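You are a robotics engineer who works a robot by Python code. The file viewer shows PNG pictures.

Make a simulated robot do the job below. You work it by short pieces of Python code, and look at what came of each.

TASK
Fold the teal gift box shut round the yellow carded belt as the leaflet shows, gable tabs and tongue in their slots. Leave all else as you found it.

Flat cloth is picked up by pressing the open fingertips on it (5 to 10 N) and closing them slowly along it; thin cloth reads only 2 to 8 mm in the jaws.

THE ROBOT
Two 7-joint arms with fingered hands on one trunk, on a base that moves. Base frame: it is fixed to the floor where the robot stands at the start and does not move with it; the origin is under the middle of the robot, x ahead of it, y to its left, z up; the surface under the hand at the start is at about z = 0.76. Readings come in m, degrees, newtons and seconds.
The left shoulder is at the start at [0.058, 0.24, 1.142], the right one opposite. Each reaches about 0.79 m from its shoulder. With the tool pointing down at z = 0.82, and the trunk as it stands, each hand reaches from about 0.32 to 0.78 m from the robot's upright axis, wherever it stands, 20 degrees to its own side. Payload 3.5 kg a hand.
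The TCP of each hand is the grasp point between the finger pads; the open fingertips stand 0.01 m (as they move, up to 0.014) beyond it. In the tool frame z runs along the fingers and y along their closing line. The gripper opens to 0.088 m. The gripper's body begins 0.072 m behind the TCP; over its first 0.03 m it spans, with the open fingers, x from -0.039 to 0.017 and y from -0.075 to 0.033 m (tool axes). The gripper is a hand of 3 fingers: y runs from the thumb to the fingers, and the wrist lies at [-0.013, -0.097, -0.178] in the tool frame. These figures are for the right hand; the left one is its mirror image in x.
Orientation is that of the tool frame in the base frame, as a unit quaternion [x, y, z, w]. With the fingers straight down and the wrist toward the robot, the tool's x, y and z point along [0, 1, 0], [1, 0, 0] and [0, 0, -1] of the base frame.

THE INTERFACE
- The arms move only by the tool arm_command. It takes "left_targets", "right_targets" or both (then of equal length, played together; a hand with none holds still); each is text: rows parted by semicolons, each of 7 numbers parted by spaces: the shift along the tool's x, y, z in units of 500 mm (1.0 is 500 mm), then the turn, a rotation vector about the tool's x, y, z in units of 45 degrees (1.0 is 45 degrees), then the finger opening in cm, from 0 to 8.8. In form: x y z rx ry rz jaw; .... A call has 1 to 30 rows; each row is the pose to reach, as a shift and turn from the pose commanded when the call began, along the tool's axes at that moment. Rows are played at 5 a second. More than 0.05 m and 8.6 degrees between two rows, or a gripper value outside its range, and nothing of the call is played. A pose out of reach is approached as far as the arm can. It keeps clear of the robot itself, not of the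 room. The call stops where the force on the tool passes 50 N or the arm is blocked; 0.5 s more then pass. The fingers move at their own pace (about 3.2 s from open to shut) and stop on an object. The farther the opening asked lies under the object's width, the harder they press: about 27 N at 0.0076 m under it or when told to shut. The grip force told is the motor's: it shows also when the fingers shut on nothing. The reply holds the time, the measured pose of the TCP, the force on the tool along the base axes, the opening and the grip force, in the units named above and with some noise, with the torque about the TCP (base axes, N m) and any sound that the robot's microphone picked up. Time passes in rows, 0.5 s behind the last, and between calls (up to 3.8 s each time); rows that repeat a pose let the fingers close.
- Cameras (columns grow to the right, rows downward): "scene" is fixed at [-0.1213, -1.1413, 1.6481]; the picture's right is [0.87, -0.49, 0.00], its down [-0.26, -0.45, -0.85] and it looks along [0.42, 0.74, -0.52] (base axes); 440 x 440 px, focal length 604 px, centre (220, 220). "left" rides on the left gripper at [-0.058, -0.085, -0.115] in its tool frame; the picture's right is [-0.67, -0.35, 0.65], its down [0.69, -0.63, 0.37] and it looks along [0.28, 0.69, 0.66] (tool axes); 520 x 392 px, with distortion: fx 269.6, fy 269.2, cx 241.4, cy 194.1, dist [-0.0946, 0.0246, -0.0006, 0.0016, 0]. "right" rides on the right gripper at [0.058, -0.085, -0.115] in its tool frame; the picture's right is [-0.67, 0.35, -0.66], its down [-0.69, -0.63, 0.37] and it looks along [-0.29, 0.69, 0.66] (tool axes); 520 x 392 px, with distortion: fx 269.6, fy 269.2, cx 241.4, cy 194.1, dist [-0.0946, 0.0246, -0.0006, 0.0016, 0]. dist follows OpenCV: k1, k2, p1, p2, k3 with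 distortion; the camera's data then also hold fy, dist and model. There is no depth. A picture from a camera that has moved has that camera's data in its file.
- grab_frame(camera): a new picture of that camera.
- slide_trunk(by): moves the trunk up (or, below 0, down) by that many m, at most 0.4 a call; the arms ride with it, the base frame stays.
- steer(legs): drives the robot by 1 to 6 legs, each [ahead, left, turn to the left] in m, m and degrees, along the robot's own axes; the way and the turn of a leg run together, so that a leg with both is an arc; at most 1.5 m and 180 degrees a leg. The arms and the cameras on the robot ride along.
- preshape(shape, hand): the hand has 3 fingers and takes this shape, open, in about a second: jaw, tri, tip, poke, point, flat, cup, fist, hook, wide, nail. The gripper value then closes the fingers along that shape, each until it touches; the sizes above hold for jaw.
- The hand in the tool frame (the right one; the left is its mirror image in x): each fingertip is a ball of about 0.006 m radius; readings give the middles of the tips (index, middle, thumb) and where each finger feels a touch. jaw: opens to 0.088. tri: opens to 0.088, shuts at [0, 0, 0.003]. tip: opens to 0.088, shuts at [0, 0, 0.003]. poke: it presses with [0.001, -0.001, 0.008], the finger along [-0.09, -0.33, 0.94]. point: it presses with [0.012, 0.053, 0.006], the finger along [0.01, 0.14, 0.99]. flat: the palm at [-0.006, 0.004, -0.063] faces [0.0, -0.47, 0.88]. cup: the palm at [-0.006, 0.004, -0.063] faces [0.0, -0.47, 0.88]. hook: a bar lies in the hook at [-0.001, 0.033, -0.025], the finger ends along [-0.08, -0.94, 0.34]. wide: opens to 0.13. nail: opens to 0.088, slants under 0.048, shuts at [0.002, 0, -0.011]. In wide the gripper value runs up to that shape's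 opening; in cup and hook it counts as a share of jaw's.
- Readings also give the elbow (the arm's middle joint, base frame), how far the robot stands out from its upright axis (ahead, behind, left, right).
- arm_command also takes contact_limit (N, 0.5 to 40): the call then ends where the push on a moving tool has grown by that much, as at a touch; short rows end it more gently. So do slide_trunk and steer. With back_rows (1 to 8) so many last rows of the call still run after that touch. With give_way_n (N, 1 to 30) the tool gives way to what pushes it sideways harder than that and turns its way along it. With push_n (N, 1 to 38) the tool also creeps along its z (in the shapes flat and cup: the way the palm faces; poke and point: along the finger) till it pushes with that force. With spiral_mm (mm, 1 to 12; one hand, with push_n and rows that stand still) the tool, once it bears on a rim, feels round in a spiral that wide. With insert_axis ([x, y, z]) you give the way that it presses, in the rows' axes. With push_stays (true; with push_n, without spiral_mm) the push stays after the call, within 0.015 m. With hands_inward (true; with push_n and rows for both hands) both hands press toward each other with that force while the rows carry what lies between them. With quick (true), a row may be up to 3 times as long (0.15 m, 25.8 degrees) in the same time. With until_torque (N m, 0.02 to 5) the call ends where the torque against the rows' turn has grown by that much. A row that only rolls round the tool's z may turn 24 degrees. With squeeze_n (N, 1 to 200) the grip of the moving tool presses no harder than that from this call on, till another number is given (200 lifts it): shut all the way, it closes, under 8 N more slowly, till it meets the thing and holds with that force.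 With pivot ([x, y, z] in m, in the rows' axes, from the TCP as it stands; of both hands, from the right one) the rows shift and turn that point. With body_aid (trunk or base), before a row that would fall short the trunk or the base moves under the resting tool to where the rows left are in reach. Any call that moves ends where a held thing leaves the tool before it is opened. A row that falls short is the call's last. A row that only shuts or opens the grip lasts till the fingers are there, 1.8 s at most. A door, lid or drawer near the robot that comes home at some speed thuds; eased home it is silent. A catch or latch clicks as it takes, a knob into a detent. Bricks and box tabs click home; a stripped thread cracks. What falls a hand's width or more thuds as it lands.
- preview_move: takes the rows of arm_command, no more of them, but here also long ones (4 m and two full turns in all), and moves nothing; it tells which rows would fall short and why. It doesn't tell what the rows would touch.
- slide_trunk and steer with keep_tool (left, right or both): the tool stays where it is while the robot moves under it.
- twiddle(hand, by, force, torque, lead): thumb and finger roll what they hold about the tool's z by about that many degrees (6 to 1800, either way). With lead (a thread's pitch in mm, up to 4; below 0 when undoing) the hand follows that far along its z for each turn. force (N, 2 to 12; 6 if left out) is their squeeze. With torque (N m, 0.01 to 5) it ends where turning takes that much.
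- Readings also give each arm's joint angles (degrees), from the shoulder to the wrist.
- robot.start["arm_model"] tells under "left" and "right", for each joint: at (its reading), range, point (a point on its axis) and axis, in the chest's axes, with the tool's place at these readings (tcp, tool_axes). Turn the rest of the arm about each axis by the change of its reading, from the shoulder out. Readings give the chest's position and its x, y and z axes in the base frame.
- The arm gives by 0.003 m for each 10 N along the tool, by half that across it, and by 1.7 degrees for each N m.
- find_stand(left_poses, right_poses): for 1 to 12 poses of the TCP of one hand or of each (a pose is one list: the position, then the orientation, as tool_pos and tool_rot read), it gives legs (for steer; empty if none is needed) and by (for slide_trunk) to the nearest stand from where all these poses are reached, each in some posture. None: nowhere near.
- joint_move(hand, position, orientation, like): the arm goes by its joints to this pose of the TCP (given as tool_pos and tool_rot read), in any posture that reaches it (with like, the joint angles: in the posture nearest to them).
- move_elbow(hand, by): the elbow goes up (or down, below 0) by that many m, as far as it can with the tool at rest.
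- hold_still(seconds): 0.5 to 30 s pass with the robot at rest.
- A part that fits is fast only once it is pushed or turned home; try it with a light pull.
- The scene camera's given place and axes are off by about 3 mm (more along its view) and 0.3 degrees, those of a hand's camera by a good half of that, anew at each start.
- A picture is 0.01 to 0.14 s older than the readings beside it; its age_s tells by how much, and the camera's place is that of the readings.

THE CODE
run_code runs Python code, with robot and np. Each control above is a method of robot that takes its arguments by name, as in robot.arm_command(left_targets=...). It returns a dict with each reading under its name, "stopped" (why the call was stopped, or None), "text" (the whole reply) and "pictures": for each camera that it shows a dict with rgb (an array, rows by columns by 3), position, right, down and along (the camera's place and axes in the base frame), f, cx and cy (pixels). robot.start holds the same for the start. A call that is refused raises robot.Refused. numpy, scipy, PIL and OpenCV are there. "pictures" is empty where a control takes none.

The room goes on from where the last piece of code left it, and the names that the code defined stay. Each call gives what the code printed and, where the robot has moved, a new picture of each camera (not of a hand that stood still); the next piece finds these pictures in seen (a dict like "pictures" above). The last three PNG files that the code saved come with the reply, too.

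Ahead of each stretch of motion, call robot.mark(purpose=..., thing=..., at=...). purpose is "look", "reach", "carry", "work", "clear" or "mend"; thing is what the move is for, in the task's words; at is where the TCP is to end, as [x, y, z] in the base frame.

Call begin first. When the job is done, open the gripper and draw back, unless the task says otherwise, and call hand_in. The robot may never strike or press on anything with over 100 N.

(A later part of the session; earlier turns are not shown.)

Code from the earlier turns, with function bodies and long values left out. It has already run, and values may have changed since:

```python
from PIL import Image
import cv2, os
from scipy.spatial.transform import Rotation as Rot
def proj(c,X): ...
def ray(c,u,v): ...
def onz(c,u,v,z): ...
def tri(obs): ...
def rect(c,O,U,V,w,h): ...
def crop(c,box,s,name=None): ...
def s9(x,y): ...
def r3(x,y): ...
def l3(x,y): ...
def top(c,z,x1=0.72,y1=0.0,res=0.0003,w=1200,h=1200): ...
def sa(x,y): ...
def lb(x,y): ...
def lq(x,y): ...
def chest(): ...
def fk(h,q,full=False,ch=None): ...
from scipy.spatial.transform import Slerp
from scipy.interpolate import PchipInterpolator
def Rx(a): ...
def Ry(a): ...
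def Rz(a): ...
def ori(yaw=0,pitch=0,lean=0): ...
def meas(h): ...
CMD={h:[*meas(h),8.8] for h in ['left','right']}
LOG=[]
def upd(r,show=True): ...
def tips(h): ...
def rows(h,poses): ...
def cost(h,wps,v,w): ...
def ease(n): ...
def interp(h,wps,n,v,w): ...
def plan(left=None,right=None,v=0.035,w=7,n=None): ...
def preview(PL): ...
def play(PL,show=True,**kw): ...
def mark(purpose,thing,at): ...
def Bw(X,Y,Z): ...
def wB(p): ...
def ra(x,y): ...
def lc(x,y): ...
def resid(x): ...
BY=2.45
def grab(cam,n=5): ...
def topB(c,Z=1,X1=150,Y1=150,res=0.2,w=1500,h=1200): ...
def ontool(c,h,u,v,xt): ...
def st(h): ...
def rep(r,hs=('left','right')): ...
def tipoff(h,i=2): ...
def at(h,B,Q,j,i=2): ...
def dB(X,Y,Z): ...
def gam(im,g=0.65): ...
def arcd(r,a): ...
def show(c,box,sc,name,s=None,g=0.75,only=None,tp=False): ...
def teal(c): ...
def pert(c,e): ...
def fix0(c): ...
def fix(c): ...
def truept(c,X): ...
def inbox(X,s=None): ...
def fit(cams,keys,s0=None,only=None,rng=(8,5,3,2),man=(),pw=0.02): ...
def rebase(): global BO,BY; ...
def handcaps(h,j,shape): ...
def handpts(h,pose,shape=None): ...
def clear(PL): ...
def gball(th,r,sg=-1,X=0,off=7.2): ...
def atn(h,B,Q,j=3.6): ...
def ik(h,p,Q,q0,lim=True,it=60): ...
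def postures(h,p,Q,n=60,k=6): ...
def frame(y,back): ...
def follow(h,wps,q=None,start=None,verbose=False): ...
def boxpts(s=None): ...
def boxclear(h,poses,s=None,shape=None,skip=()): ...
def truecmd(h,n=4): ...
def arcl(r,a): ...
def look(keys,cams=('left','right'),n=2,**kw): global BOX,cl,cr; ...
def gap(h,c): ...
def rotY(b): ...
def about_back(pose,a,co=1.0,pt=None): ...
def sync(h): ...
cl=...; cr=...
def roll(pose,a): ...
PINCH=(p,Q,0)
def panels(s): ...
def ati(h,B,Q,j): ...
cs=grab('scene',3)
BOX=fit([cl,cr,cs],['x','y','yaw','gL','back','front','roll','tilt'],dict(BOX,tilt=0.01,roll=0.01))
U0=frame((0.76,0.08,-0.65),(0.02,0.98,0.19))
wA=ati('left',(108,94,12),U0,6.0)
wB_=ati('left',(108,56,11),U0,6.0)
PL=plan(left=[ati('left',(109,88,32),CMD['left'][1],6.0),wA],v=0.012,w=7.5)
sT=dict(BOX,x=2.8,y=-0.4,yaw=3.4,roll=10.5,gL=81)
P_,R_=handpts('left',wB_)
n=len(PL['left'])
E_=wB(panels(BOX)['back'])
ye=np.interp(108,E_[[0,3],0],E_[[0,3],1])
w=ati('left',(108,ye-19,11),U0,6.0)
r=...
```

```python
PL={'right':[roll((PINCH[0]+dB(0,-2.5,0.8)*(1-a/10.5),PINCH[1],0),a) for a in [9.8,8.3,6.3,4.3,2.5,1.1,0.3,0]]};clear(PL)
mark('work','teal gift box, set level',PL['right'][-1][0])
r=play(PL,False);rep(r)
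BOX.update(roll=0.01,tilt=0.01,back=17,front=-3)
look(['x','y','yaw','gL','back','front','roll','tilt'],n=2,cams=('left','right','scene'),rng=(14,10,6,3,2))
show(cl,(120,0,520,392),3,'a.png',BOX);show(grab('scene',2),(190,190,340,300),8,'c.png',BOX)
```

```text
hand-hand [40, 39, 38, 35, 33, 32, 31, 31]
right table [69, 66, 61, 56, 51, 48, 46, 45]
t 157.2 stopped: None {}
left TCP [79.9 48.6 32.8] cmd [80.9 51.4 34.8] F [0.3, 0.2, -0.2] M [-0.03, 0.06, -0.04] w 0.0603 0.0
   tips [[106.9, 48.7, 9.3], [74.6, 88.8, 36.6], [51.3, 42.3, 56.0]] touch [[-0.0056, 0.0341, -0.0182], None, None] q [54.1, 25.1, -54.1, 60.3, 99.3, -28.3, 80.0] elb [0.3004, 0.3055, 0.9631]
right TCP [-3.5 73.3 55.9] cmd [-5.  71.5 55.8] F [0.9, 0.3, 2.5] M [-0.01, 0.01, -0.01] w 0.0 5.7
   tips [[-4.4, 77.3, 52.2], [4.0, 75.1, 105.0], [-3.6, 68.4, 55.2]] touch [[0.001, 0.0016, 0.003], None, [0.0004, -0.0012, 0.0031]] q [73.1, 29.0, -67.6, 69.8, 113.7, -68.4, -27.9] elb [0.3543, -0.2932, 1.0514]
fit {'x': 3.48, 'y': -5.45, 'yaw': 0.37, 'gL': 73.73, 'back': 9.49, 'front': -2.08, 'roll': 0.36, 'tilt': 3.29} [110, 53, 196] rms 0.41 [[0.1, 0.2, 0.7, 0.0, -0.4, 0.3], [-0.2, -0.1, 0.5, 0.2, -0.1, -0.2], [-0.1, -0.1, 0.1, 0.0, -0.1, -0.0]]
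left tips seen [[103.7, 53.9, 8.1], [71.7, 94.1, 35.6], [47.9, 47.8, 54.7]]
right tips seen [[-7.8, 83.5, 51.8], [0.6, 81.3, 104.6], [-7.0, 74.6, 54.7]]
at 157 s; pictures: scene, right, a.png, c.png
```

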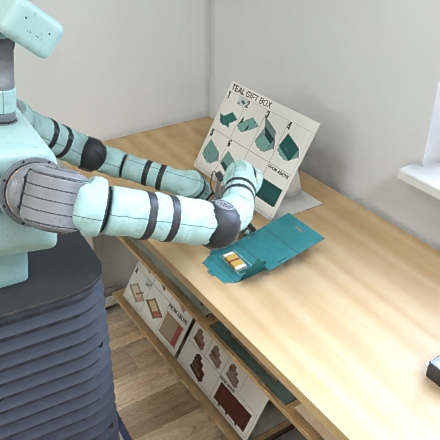

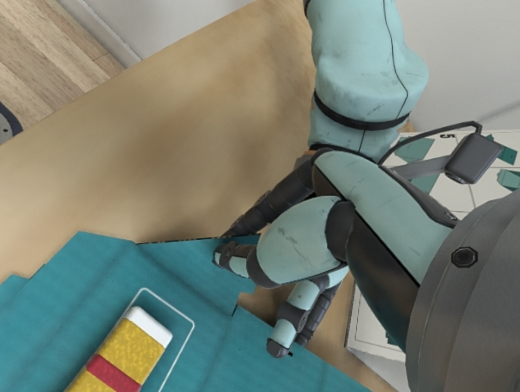

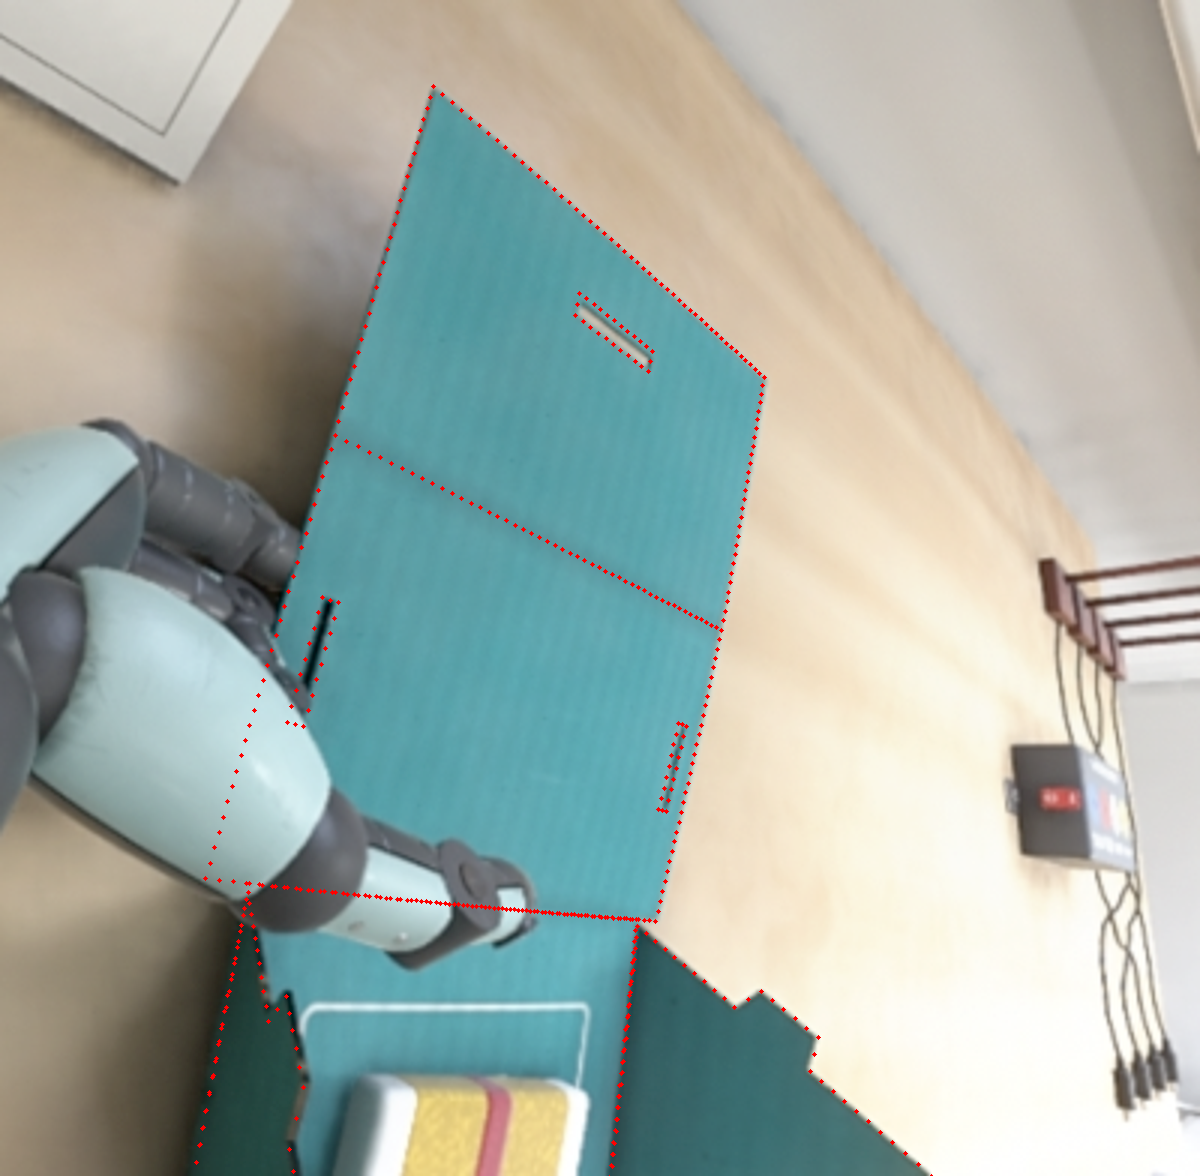

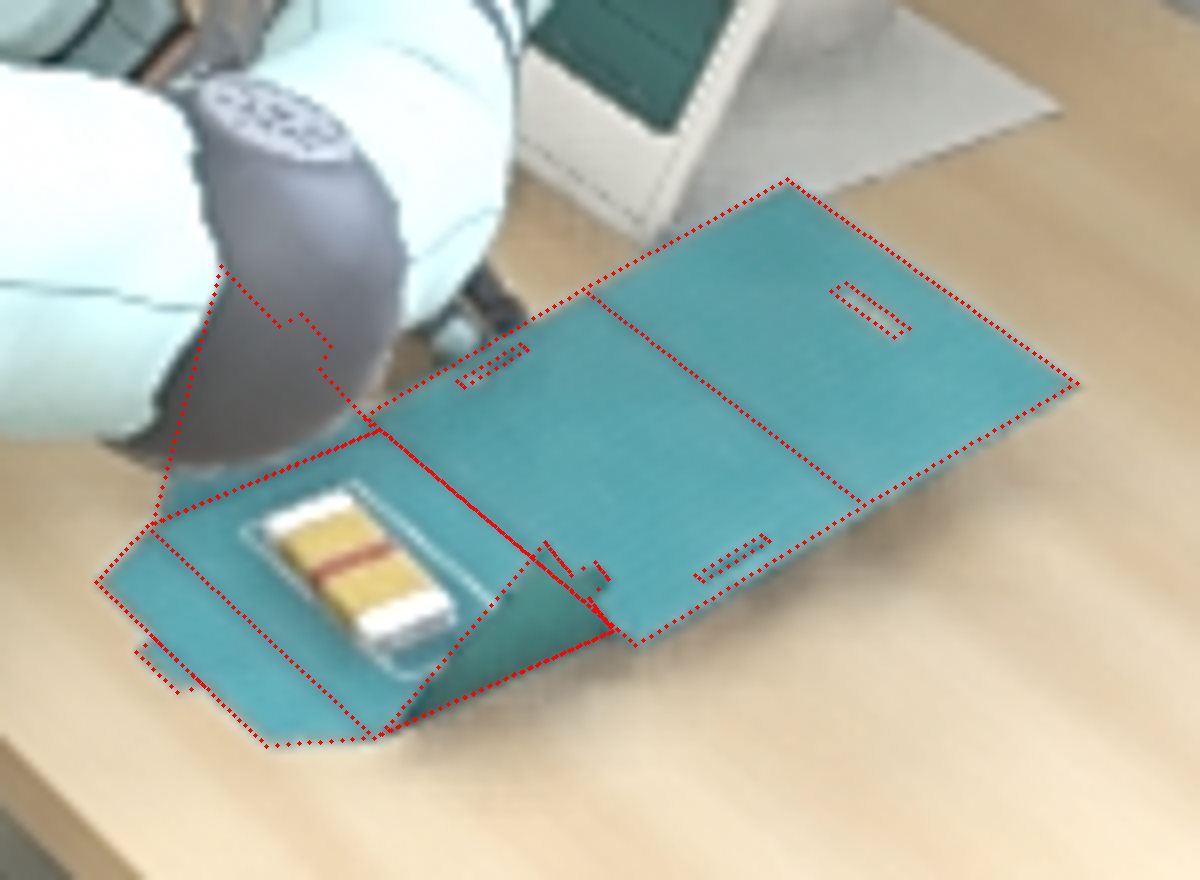

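```python
def pose2(th,ix,back):
    th=np.array(th,float);ix=np.array(ix,float);Q=frame(ix-th,back);j=(np.linalg.norm(ix-th)-12.5)/10
    return (Bw(*((th+ix)/2))-Q[:,2]*0.003,Q,round(j,2))
F2=pose2((-9,-77.5,45),(-9,-18,23),(-0.77,0.23,0.6));print(F2[2])
pre=(F2[0]+dB(0,-24,14),F2[1],F2[2])
p,Q,j=CMD['right'];CMD['right'][2]=2.5
PL=plan(right=[(p+dB(-36,-4,14),rotY(8)@Q,F2[2]),(Bw(-48,-10,68),frame((0,0.98,-0.2),(-0.5,0.17,0.85)),F2[2]),(pre[0]+dB(-26,0,12),F2[1],F2[2]),pre],v=0.018,w=7)
PL['right']=[(p,Q,2.5)]+PL['right']
clear(PL);boxclear('right',PL['right']);pv=preview(PL);follow('right',[pre,F2])
boxclear('right',[F2],dict(BOX,back=120,front=5,gR=90,tilt=0),skip=['gR','floor'])
if 'every row' in pv['text']:
    mark('reach','right gable and floor',F2[0])
    r=play(PL,False,squeeze_n=200);rep(r)
    BOX['gL']=79
    look(['x','y','yaw','gL','gR','back','front','roll','tilt'],n=2,cams=('left','right','scene'),rng=(10,6,3,2))
    show(cr,(0,0,520,392),2,'a.png',BOX)
```

```text
5.09
hand-hand [31, 40, 56, 67, 74, 77, 79, 84, 90, 97, 106, 112, 108, 100, 96]
right table [44, 46, 53, 57, 56, 55, 54, 53, 51, 49, 47, 43, 39, 33, 30]
right box ['gL/7:1', 'gL/7:5', 'gL/7:22', 'gL/3:31', 'gL/3:28', 'gL/3:25', 'gL/3:29', 'gL/3:42', 'flap/3:51', 'gR/0:40', 'gR/0:31', 'gR/0:27', 'gR/0:20', 'gR/0:7', 'gR/0:2']
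every row is in reach
right fingertips at the last pose, as now bent (base frame): [[0.527, -0.139, 0.806], [0.492, -0.132, 0.846], [0.527, -0.147, 0.811]]
right [49.0, 49.0, -63.0, 109.0, 40.0, -53.0, -23.0] err 0.0002 [ 0.26 -0.42  1.  ]
right box ['front/10:17']
t 162.3 stopped: None {}
left TCP [79.9 48.  33. ] cmd [80.9 51.4 34.8] F [0.9, 0.4, 0.7] M [0.01, 0.01, 0.0] w 0.0605 0.1
   tips [[106.9, 48.1, 9.5], [74.5, 88.2, 36.8], [51.3, 41.7, 56.3]] touch None q [54.2, 25.1, -54.1, 60.2, 99.3, -28.3, 80.0] elb [0.3004, 0.3055, 0.9631]
right TCP [-12.3 -68.4  48.8] cmd [-11.3 -71.1  49.8] F [0.5, -0.6, 0.7] M [0.02, 0.0, -0.02] w 0.0501 0.1
   tips [[-9.0, -40.1, 36.3], [-38.3, -61.5, 79.7], [-10.9, -99.3, 59.1]] touch None q [55.9, 56.3, -71.2, 111.8, 39.6, -49.3, -16.7] elb [0.2686, -0.4394, 1.0417]
fit {'x': -3.01, 'y': -11.17, 'yaw': 1.86, 'gL': 71.12, 'gR': 67.18, 'back': 2.0, 'front': -1.0, 'roll': 7.11, 'tilt': 0.17} [103, 92, 129] rms 0.31 [[0.1, 0.4, -0.4, -0.2, -0.0, 0.1], [0.4, 0.6, -0.0, -0.1, 0.1, -0.1], [-0.0, -0.0, 0.1, 0.0, -0.0, -0.1]]
left tips seen [[110.6, 55.6, 9.6], [79.8, 96.7, 37.0], [55.0, 51.1, 56.6]]
right tips seen [[-6.4, -28.7, 37.4], [-36.5, -49.2, 80.6], [-10.3, -87.9, 60.1]]
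at 162 s; pictures: scene, right, a.png
```

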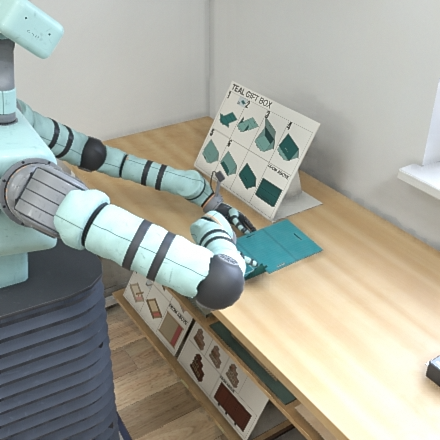

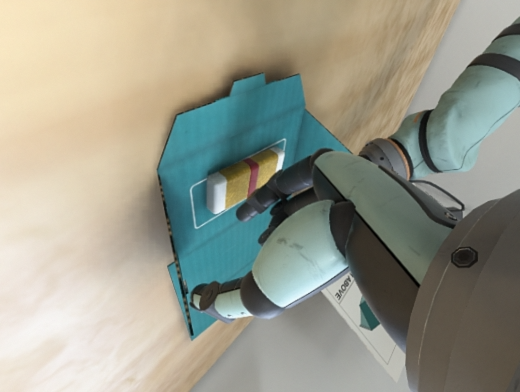

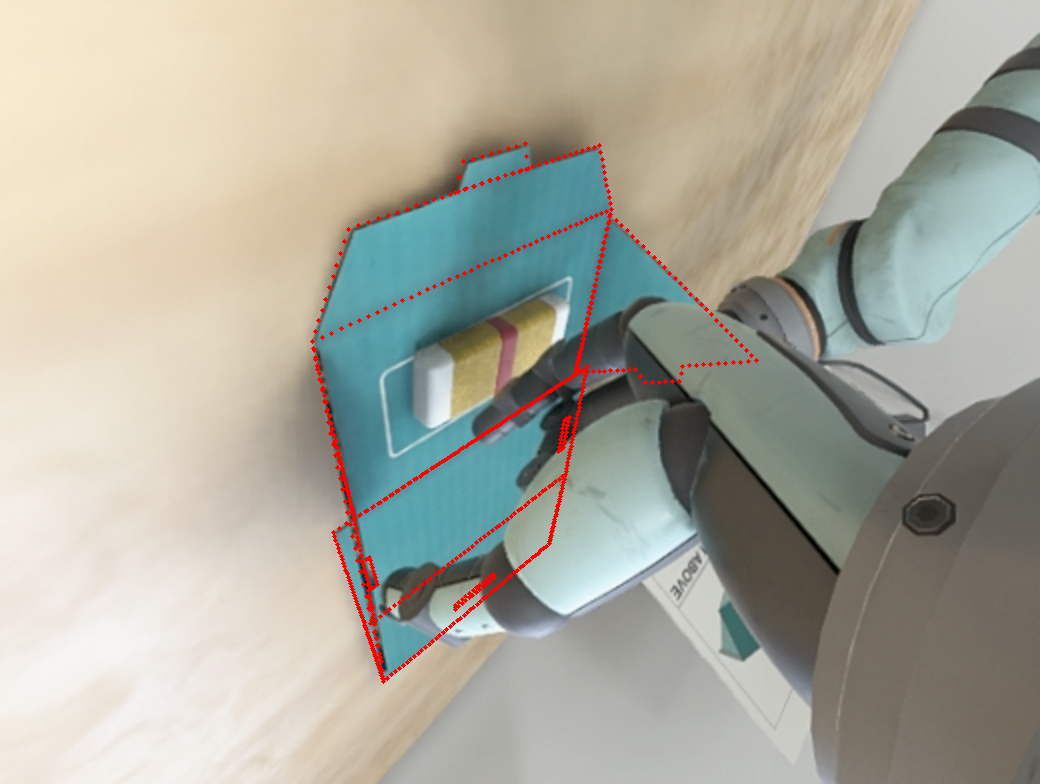

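```python
rebase()
def floorview(c,Z,name):
    s=BOX;Mz=Rz(BY+s['yaw']);H=Bw(s['x'],s['y'],0)+Mz@[-0.0453,-0.075,0];M=Mz@Rx(s.get('roll',0))@Ry(-s.get('tilt',0))
    O=H+M@(np.array([50+45.3,80+75,Z])/1000)
    im=rect(fix(c),O,M@[0,-0.0002,0],M@[-0.0002,0,0],800,500).copy()
    for u in range(0,800,50): cv2.line(im,(u,0),(u,499),(255,255,255) if u!=400 else (255,0,0),1)
    for v in range(0,500,50): cv2.line(im,(0,v),(799,v),(255,255,255) if v!=250 else (255,0,0),1)
    Image.fromarray(im).save(name)
floorview(cr,16,'a.png');show(cl,(120,0,520,392),3,'b.png',BOX)
F2=pose2((-6,-77,45),(-7,-17.5,23),(-0.77,0.23,0.6));F2=(F2[0],F2[1],CMD['right'][2])
p,Q,j=CMD['right']
W_=[(p+dB(-16,-3,0),Q,j),(F2[0]+dB(-18,-36,9),F2[1],j),(F2[0]+dB(-1,-38,8),F2[1],j),(F2[0]+dB(0,-4,11),F2[1],j)]
PL=plan(right=W_,v=0.011);boxclear('right',PL['right']);clear(PL)
```

```text
right box ['gR/0:4', 'gR/0:9', 'gR/0:11', 'gR/0:16', 'gR/0:13', 'gR/0:10', 'gR/0:6', 'gR/0:-4', 'gR/0:1', 'gR/0:7']
hand-hand [100, 107, 114, 124, 123, 118, 114, 105, 95, 90]
right table [30, 30, 28, 25, 24, 24, 24, 25, 26, 27]
at 162 s; pictures: a.png, b.png
```

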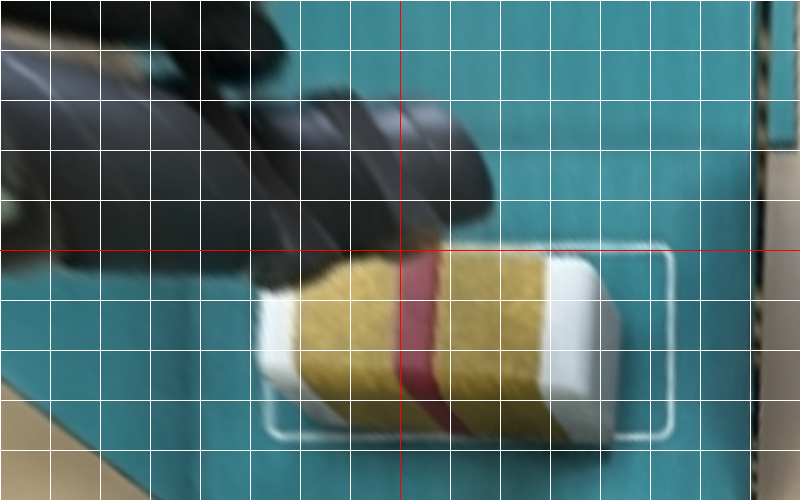

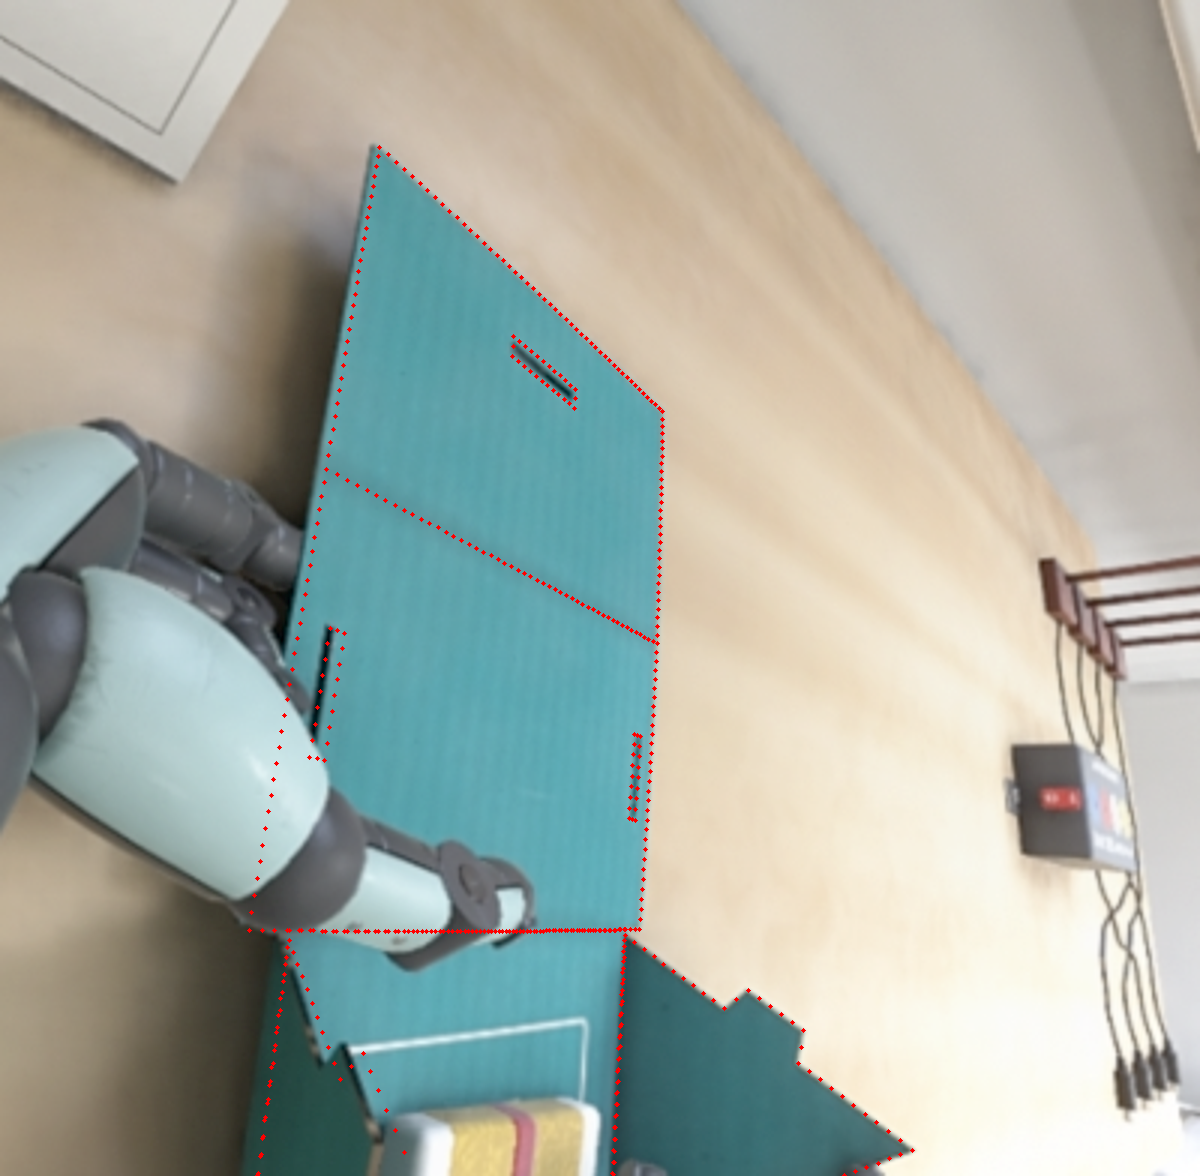

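```python
mark('reach','right gable and floor',F2[0])
r=play(PL,False);rep(r)
BOX['gR']=85
look(['x','y','yaw','gL','gR','back','front','roll','tilt'],n=2,cams=('left','right','scene'),rng=(10,6,3,2))
show(cr,(0,0,400,392),3,'a.png',BOX);show(cl,(120,0,520,392),3,'b.png',BOX);floorview(cr,16,'c.png')
```

```text
t 164.6 stopped: None {}
left TCP [84.8 56.5 33.1] cmd [85.9 59.8 34.8] F [-0.5, -0.1, 0.4] M [0.02, 0.01, 0.01] w 0.0605 0.0
   tips [[111.7, 55.8, 9.6], [80.8, 96.8, 36.9], [56.0, 51.2, 56.4]] touch None q [54.2, 25.1, -54.1, 60.3, 99.3, -28.3, 80.1] elb [0.3004, 0.3055, 0.9631]
right TCP [ -8.4 -49.4  49.9] cmd [ -8.8 -50.6  46.8] F [0.0, 0.1, -0.1] M [-0.03, -0.02, 0.01] w 0.0501 0.1
   tips [[-5.7, -21.2, 37.2], [-34.4, -42.8, 80.9], [-6.5, -80.3, 60.4]] touch None q [57.7, 56.0, -72.8, 110.7, 41.4, -46.9, -20.1] elb [0.2756, -0.4331, 1.0454]
fit {'x': -0.53, 'y': 1.46, 'yaw': -0.84, 'gL': 71.07, 'gR': 86.42, 'back': 1.92, 'front': -0.29, 'roll': 3.77, 'tilt': 3.01} [100, 142, 141] rms 0.42 [[-0.2, 0.4, -0.3, -0.2, -0.1, 0.3], [-0.5, 0.3, 0.2, 0.1, 0.0, -0.0], [-0.0, -0.1, 0.1, 0.0, -0.0, -0.0]]
left tips seen [[110.3, 56.4, 9.2], [79.0, 97.1, 36.6], [54.7, 51.2, 56.0]]
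right tips seen [[-4.5, -22.9, 36.9], [-32.9, -45.0, 80.6], [-4.4, -82.0, 60.1]]
at 165 s; pictures: scene, right, a.png, b.png, c.png
```

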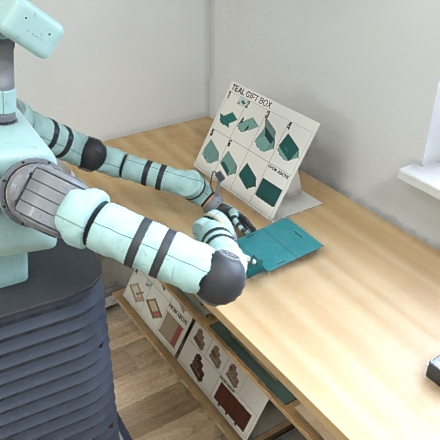

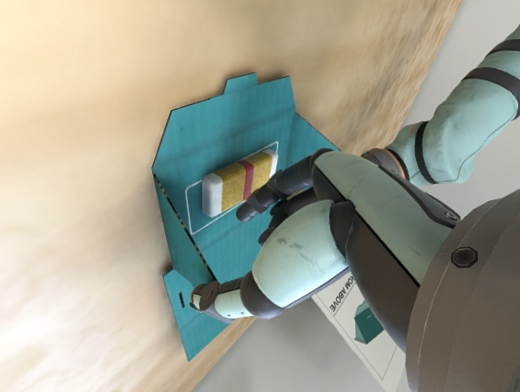

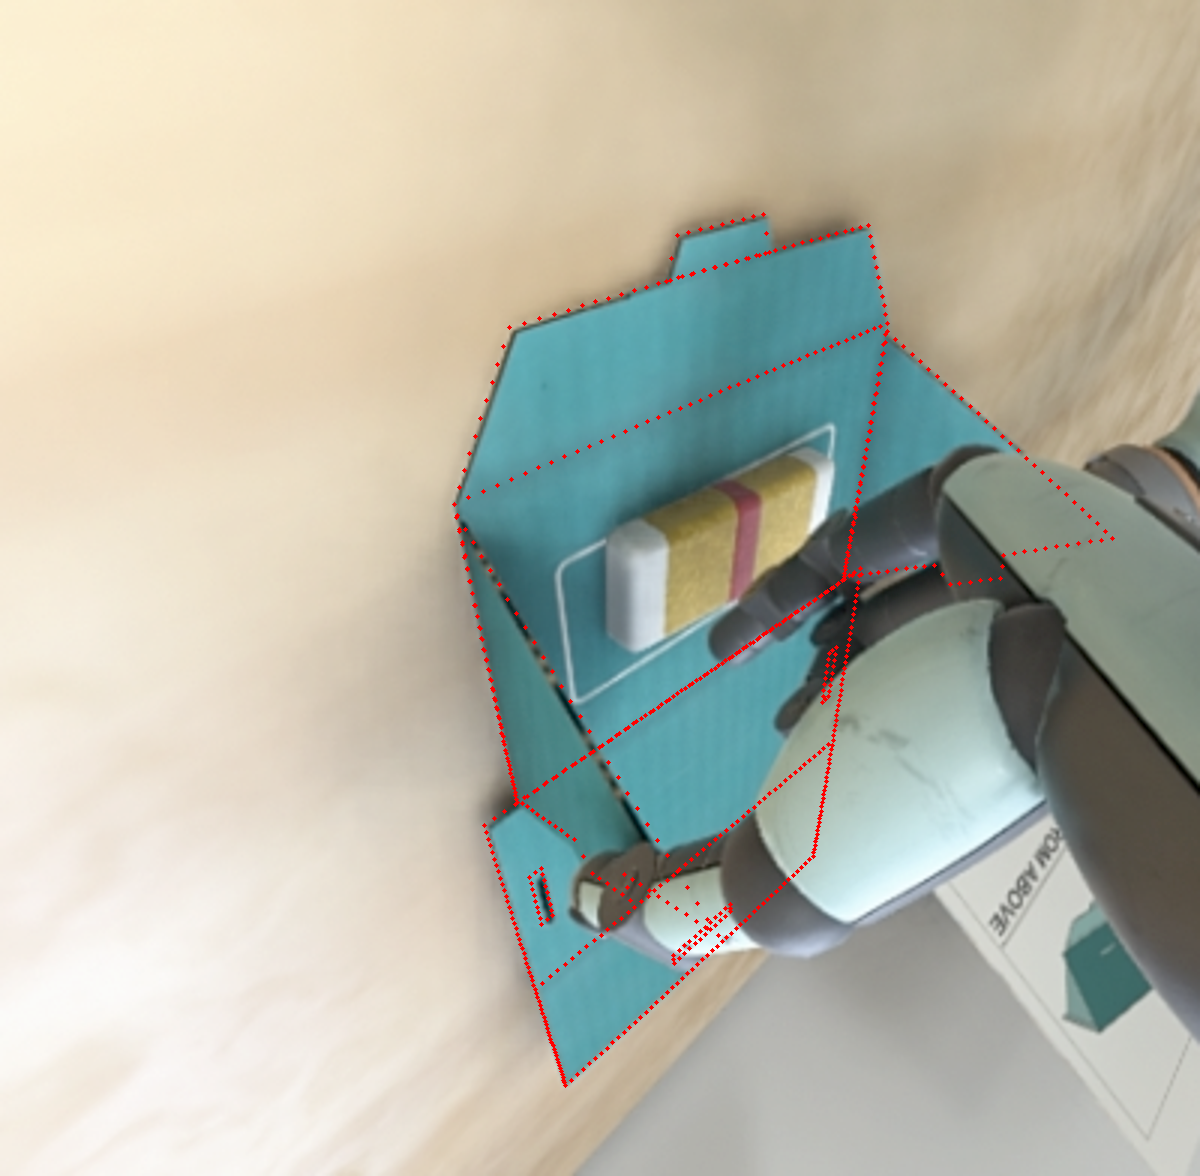

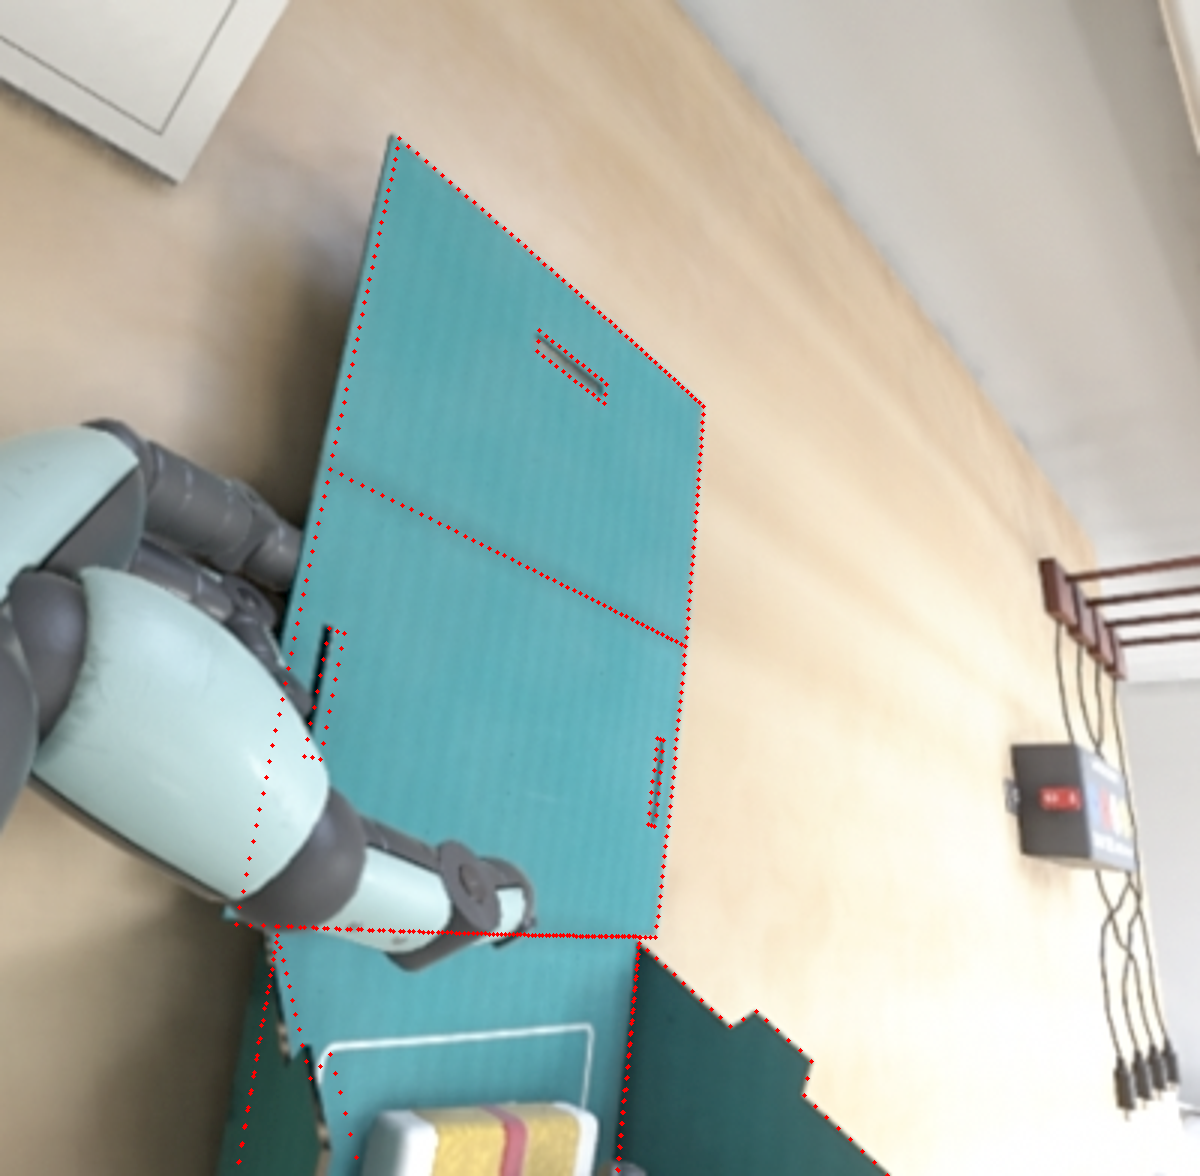

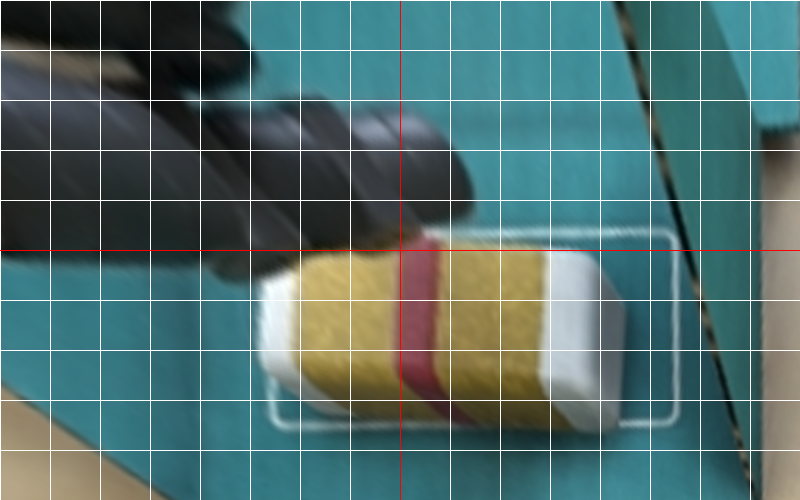

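```python
p,Q,j=CMD['right']
PL=plan(right=[(p+dB(-2.5,4,-11),Q,j)],v=0.004)
PL['right']+=[PL['right'][-1]]*3
mark('work','teal gift box floor, held down',PL['right'][-1][0])
r=play({'right':PL['right'][:-3]},False)
r=play({'right':PL['right'][-1:]*5},False,push_n=5,push_stays=True,insert_axis=(Q.T@[0,0,-1.]).round(4).tolist());rep(r)
BOX.update(roll=0.01,tilt=0.01,back=16,gR=88,gL=75)
look(['x','y','yaw','gL','gR','back','front','roll','tilt'],n=1,cams=('left','right','scene'),rng=(14,10,6,3,2))
show(cr,(0,0,400,392),3,'a.png',BOX);show(cl,(120,0,520,392),3,'b.png',BOX)
```

```text
right true cmd [-10.8 -45.   33. ] mine [-11.3 -46.6  35.8] meas [-12.  -44.3  33.6]
t 167.6 stopped: None {'left_mean force': [-0.35, 0.13, -0.94], 'right_mean force': [0.24, -0.82, 2.7], 'right_still pressing with': 5}
left TCP [84.7 56.5 32.9] cmd [85.9 59.8 34.8] F [-0.9, 0.3, -0.9] M [0.0, 0.04, 0.04] w 0.0632 0.0
   tips [[111.5, 54.4, 8.9], [80.7, 96.9, 36.7], [55.9, 51.2, 56.2]] touch [[-0.0054, 0.0342, -0.0174], None, None] q [54.1, 25.1, -54.1, 60.2, 99.4, -28.3, 80.0] elb [0.3004, 0.3055, 0.9631]
right TCP [-12.  -44.3  33.6] cmd [-10.8 -45.   33. ] F [-0.2, -0.7, 3.3] M [0.08, -0.02, 0.0] w 0.0504 0.0
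   tips [[-9.6, -16.6, 21.2], [-38.0, -37.8, 64.6], [-10.7, -75.7, 44.1]] touch [[0.0022, 0.033, 0.0096], None, None] q [55.8, 54.1, -72.8, 109.1, 38.7, -46.2, -19.8] elb [0.2724, -0.4265, 1.0333]
fit {'x': -1.35, 'y': 5.37, 'yaw': -2.45, 'gL': 72.09, 'gR': 80.11, 'back': 15.94, 'front': -2.05, 'roll': 0.3, 'tilt': 0.08} [112, 155, 138] rms 0.35 [[0.3, 0.5, 0.9, -0.1, -0.3, 0.2], [0.3, -0.4, 0.7, 0.3, 0.1, -0.2], [-0.0, -0.0, 0.0, 0.0, -0.0, -0.1]]
left tips seen [[110.3, 53.5, 7.8], [77.8, 94.6, 35.8], [54.9, 47.9, 55.1]]
right tips seen [[-7.8, -20.9, 20.7], [-35.2, -43.3, 64.1], [-6.0, -79.8, 43.7]]
at 168 s; pictures: scene, right, a.png, b.png
```

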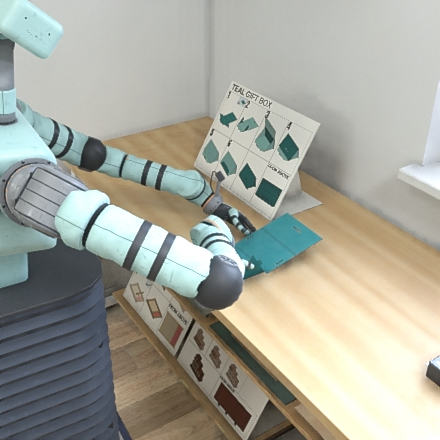

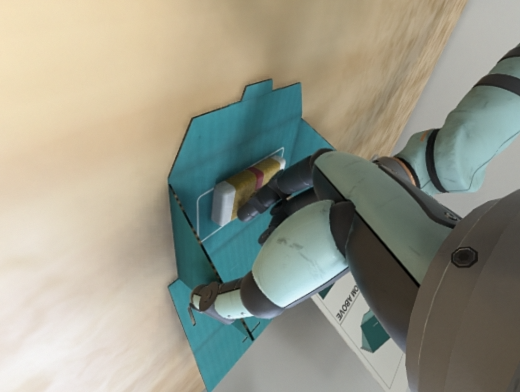

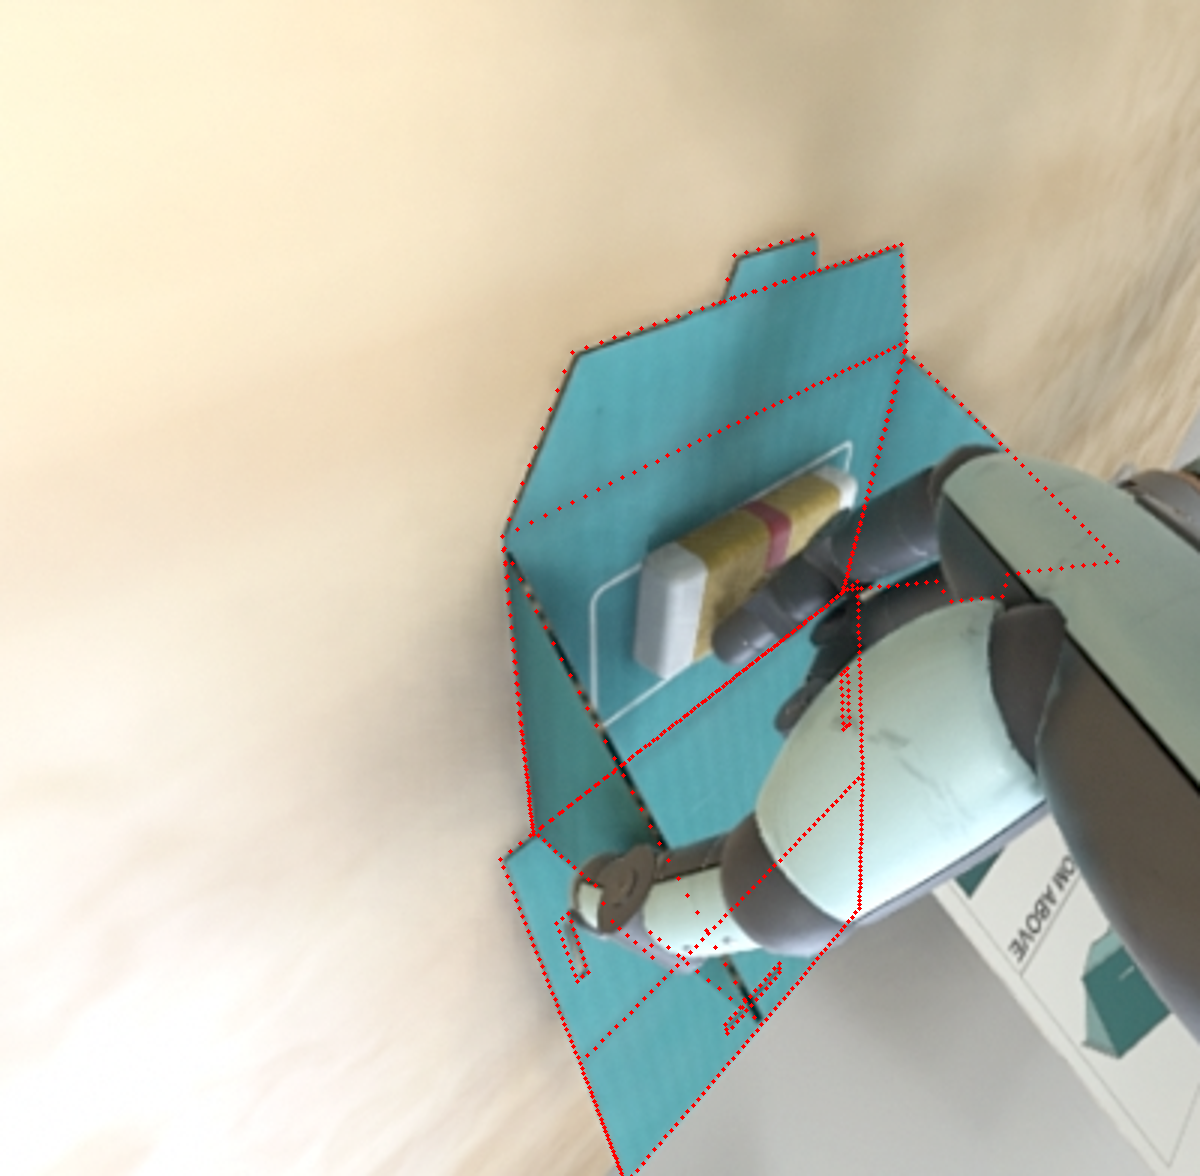

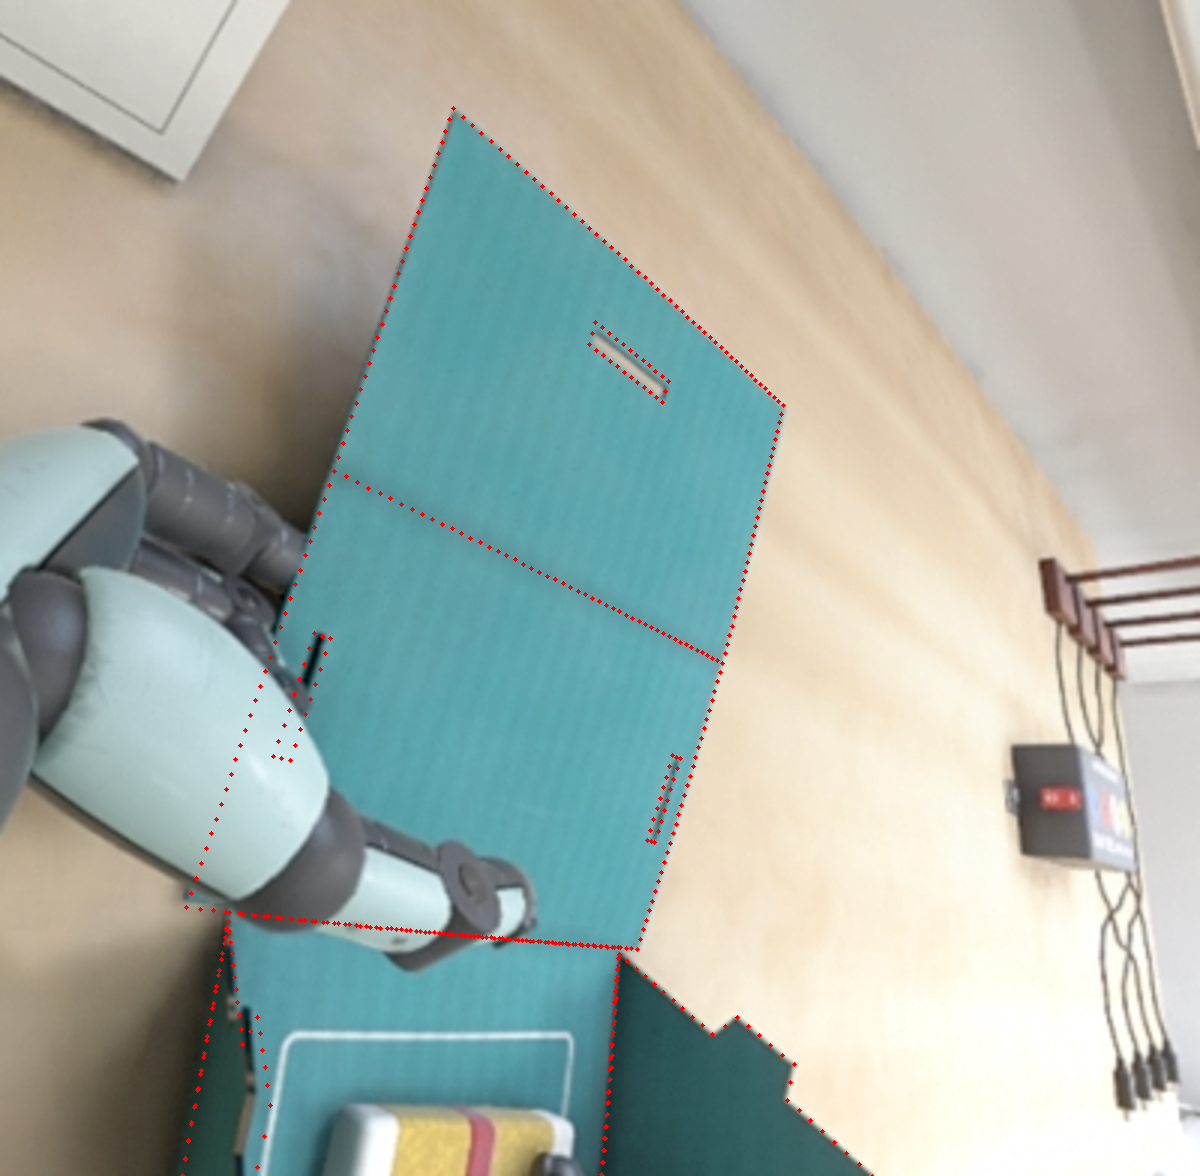

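```python
rebase();BOX.update(roll=0,tilt=0,gL=71)
def bball(th,r,Y,off=7.2):
    c,s=np.cos(np.radians(th)),np.sin(np.radians(th));return (45.3+r*c+off*s,Y,0.7+r*s-off*c)
KF=[(35,66,57,(42,66,67),(0.15,0.96,0.22)),(55,68,61,(25,88,67),(0.35,0.88,0.3)),(75,70,63,(8,95,57),(0.35,0.82,0.42)),(89,70,63,(-1,90,50),(0.2,0.82,0.5)),(99,70,63,(2,78,47),(0.05,0.8,0.55))]
W_=[pose2(t_,bball(a,r_,Y),bk) for a,r_,Y,t_,bk in KF];print([w[2] for w in W_])
def interp(h,wps,n,v,w,smoothj=False):
    W,c=cost(h,wps,v,w);s=np.minimum(ease(n)*c[-1],c[-1])
    P=PchipInterpolator(c,np.array([x[0] for x in W]))(s)
    Q=Slerp(c,Rot.from_matrix(np.array([x[1] for x in W])))(s).as_matrix()
    J=np.interp(s,c,[x[2] for x in W]) if SMOOTHJ else [W[max(1,np.searchsorted(c,x-1e-9))][2] for x in s]
    return list(zip(P,Q,J))
SMOOTHJ=True
W_=[(w[0],w[1],j_) for w,j_ in zip(W_,[6,6,6,5.2,3.6])]
PL=plan(left=W_,v=0.008,w=5.5);SMOOTHJ=False
clear(PL);pv=preview(PL);follow('left',W_)
boxclear('left',PL['left'],skip=['back','front'])
for x_ in PL['left']:
    P_,R_=handpts('left',x_);B_=wB(P_);print(B_[0].round(0),B_[21].round(0),'midY',round((B_[42:63,1]-7).min()))
```

```text
[np.float64(5.85), np.float64(5.96), np.float64(5.82), np.float64(5.19), np.float64(3.6)]
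hand-hand [91, 92, 94, 96, 97, 100, 102, 105, 106, 106, 105, 104, 103, 99, 95, 92, 88, 84, 83]
left table [6, 12, 18, 24, 29, 33, 38, 42, 45, 49, 53, 53, 50, 47, 44, 42, 41, 40, 40]
every row is in reach
left fingertips at the last pose, as now bent (base frame): [[0.578, -0.02, 0.836], [0.549, 0.032, 0.835], [0.518, 0.001, 0.8]]
left [31.0, 15.0, -21.0, 75.0, 108.0, -40.0, -23.0] err 0.0002 [0.21 0.29 0.88]
left box ['gL/1:26', 'gL/1:25', 'gL/1:24', 'gL/0:23', 'gL/0:20', 'gL/0:18', 'gL/0:16', 'gL/0:15', 'gL/0:12', 'gL/0:8', 'gL/0:5', 'gL/0:3', 'gL/0:4', 'gL/0:3', 'gL/0:2', 'gL/0:-1', 'gL/0:-5', 'gL/0:-6', 'gL/0:-7']
[56. 54. 59.] [111.  58.  14.] midY 81
[52. 57. 62.] [109.  58.  19.] midY 81
[47. 61. 65.] [107.  57.  26.] midY 82
[43. 66. 67.] [105.  57.  31.] midY 82
[39. 70. 68.] [102.  57.  36.] midY 83
[35. 75. 68.] [100.  59.  41.] midY 84
[32. 81. 69.] [97. 60. 45.] midY 85
[28. 85. 68.] [93. 61. 49.] midY 86
[25. 89. 67.] [90. 61. 53.] midY 86
[21. 91. 65.] [86. 62. 57.] midY 87
[16. 93. 63.] [81. 63. 60.] midY 88
[12. 95. 60.] [76. 63. 64.] midY 88
[ 8. 96. 57.] [71. 63. 67.] midY 88
[ 4. 94. 55.] [64. 63. 68.] midY 88
[ 0. 92. 52.] [56. 63. 70.] midY 87
[-1. 89. 50.] [51. 64. 71.] midY 86
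[-0. 84. 49.] [46. 64. 71.] midY 86
[ 1. 81. 48.] [43. 63. 71.] midY 85
[ 2. 79. 48.] [41. 63. 71.] midY 84
at 168 s; pictures: scene
```

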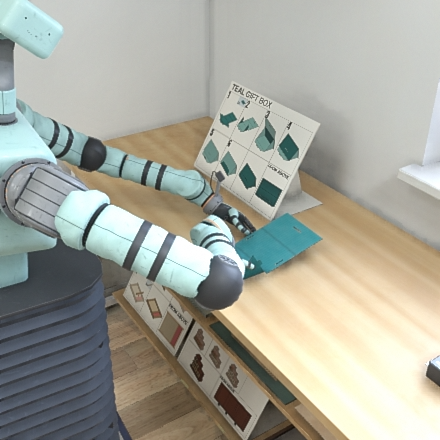

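```python
KF=[(35,66,58,(43,69,67),(0.17,0.96,0.22)),(55,68,62,(27,93,67),(0.4,0.86,0.3)),(75,70,64,(10,99,57),(0.4,0.8,0.42))]
W_=[pose2(t_,bball(a,r_,Y),bk)[:2]+(6.0,) for a,r_,Y,t_,bk in KF]
PL=plan(left=W_,v=0.008,w=5.5);boxclear('left',PL['left'],skip=['back','front'])
mark('work','back panel',W_[-1][0])
r=play(PL,False);rep(r)
BOX.update(back=75,front=0)
KS=['x','y','yaw','gL','gR','back','front']
look(KS,n=1,cams=('left','right','scene'),rng=(14,10,6,3,2))
show(cr,(0,0,400,392),3,'a.png',BOX);show(cl,(120,0,520,392),3,'b.png',BOX)
```

```text
left box ['gL/1:26', 'gL/1:25', 'gL/1:24', 'gL/0:23', 'gL/0:21', 'gL/0:18', 'gL/0:17', 'gL/0:17', 'gL/0:16', 'gL/0:13', 'gL/0:10', 'gL/0:8', 'gL/0:8', 'gL/0:8']
t 170.8 stopped: None {'right_still pressing with': 5}
left TCP [41.6 81.2 62.7] cmd [41.4 83.9 63. ] F [0.6, -0.6, -0.4] M [0.02, 0.04, 0.03] w 0.0614 0.1
   tips [[70.8, 61.8, 66.5], [56.8, 117.6, 72.9], [8.3, 96.8, 55.8]] touch [[-0.0029, 0.031, 0.0054], None, None] q [47.7, 17.3, -23.8, 51.5, 126.0, -65.4, -3.1] elb [0.2814, 0.2838, 0.935]
right TCP [ -8.8 -49.6  33.3] cmd [ -7.3 -50.7  33. ] F [-0.6, 0.8, 3.9] M [0.16, -0.01, 0.02] w 0.0504 0.2
   tips [[-8.1, -20.5, 20.4], [-35.0, -44.4, 64.3], [-6.0, -80.9, 43.8]] touch [[0.0023, 0.0342, 0.0085], None, None] q [55.8, 54.1, -72.8, 109.0, 38.7, -46.0, -19.9] elb [0.2716, -0.4296, 1.0307]
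fit {'x': -0.03, 'y': 0.92, 'yaw': 0.88, 'gL': 69.79, 'gR': 67.04, 'back': 72.17, 'front': -0.99} [148, 118, 100] rms 0.44 [[0.6, 0.6, 1.1, 0.0, -0.4, 0.5], [0.6, -0.3, 0.8, -0.1, -0.0, -0.2], [-0.0, -0.0, 0.1, 0.1, 0.0, 0.0]]
left tips seen [[72.5, 59.4, 65.4], [59.2, 115.4, 72.0], [10.6, 95.4, 54.3]]
right tips seen [[-8.0, -20.4, 20.4], [-35.4, -43.8, 64.3], [-6.9, -80.8, 43.9]]
at 171 s; pictures: scene, left, a.png, b.png
```

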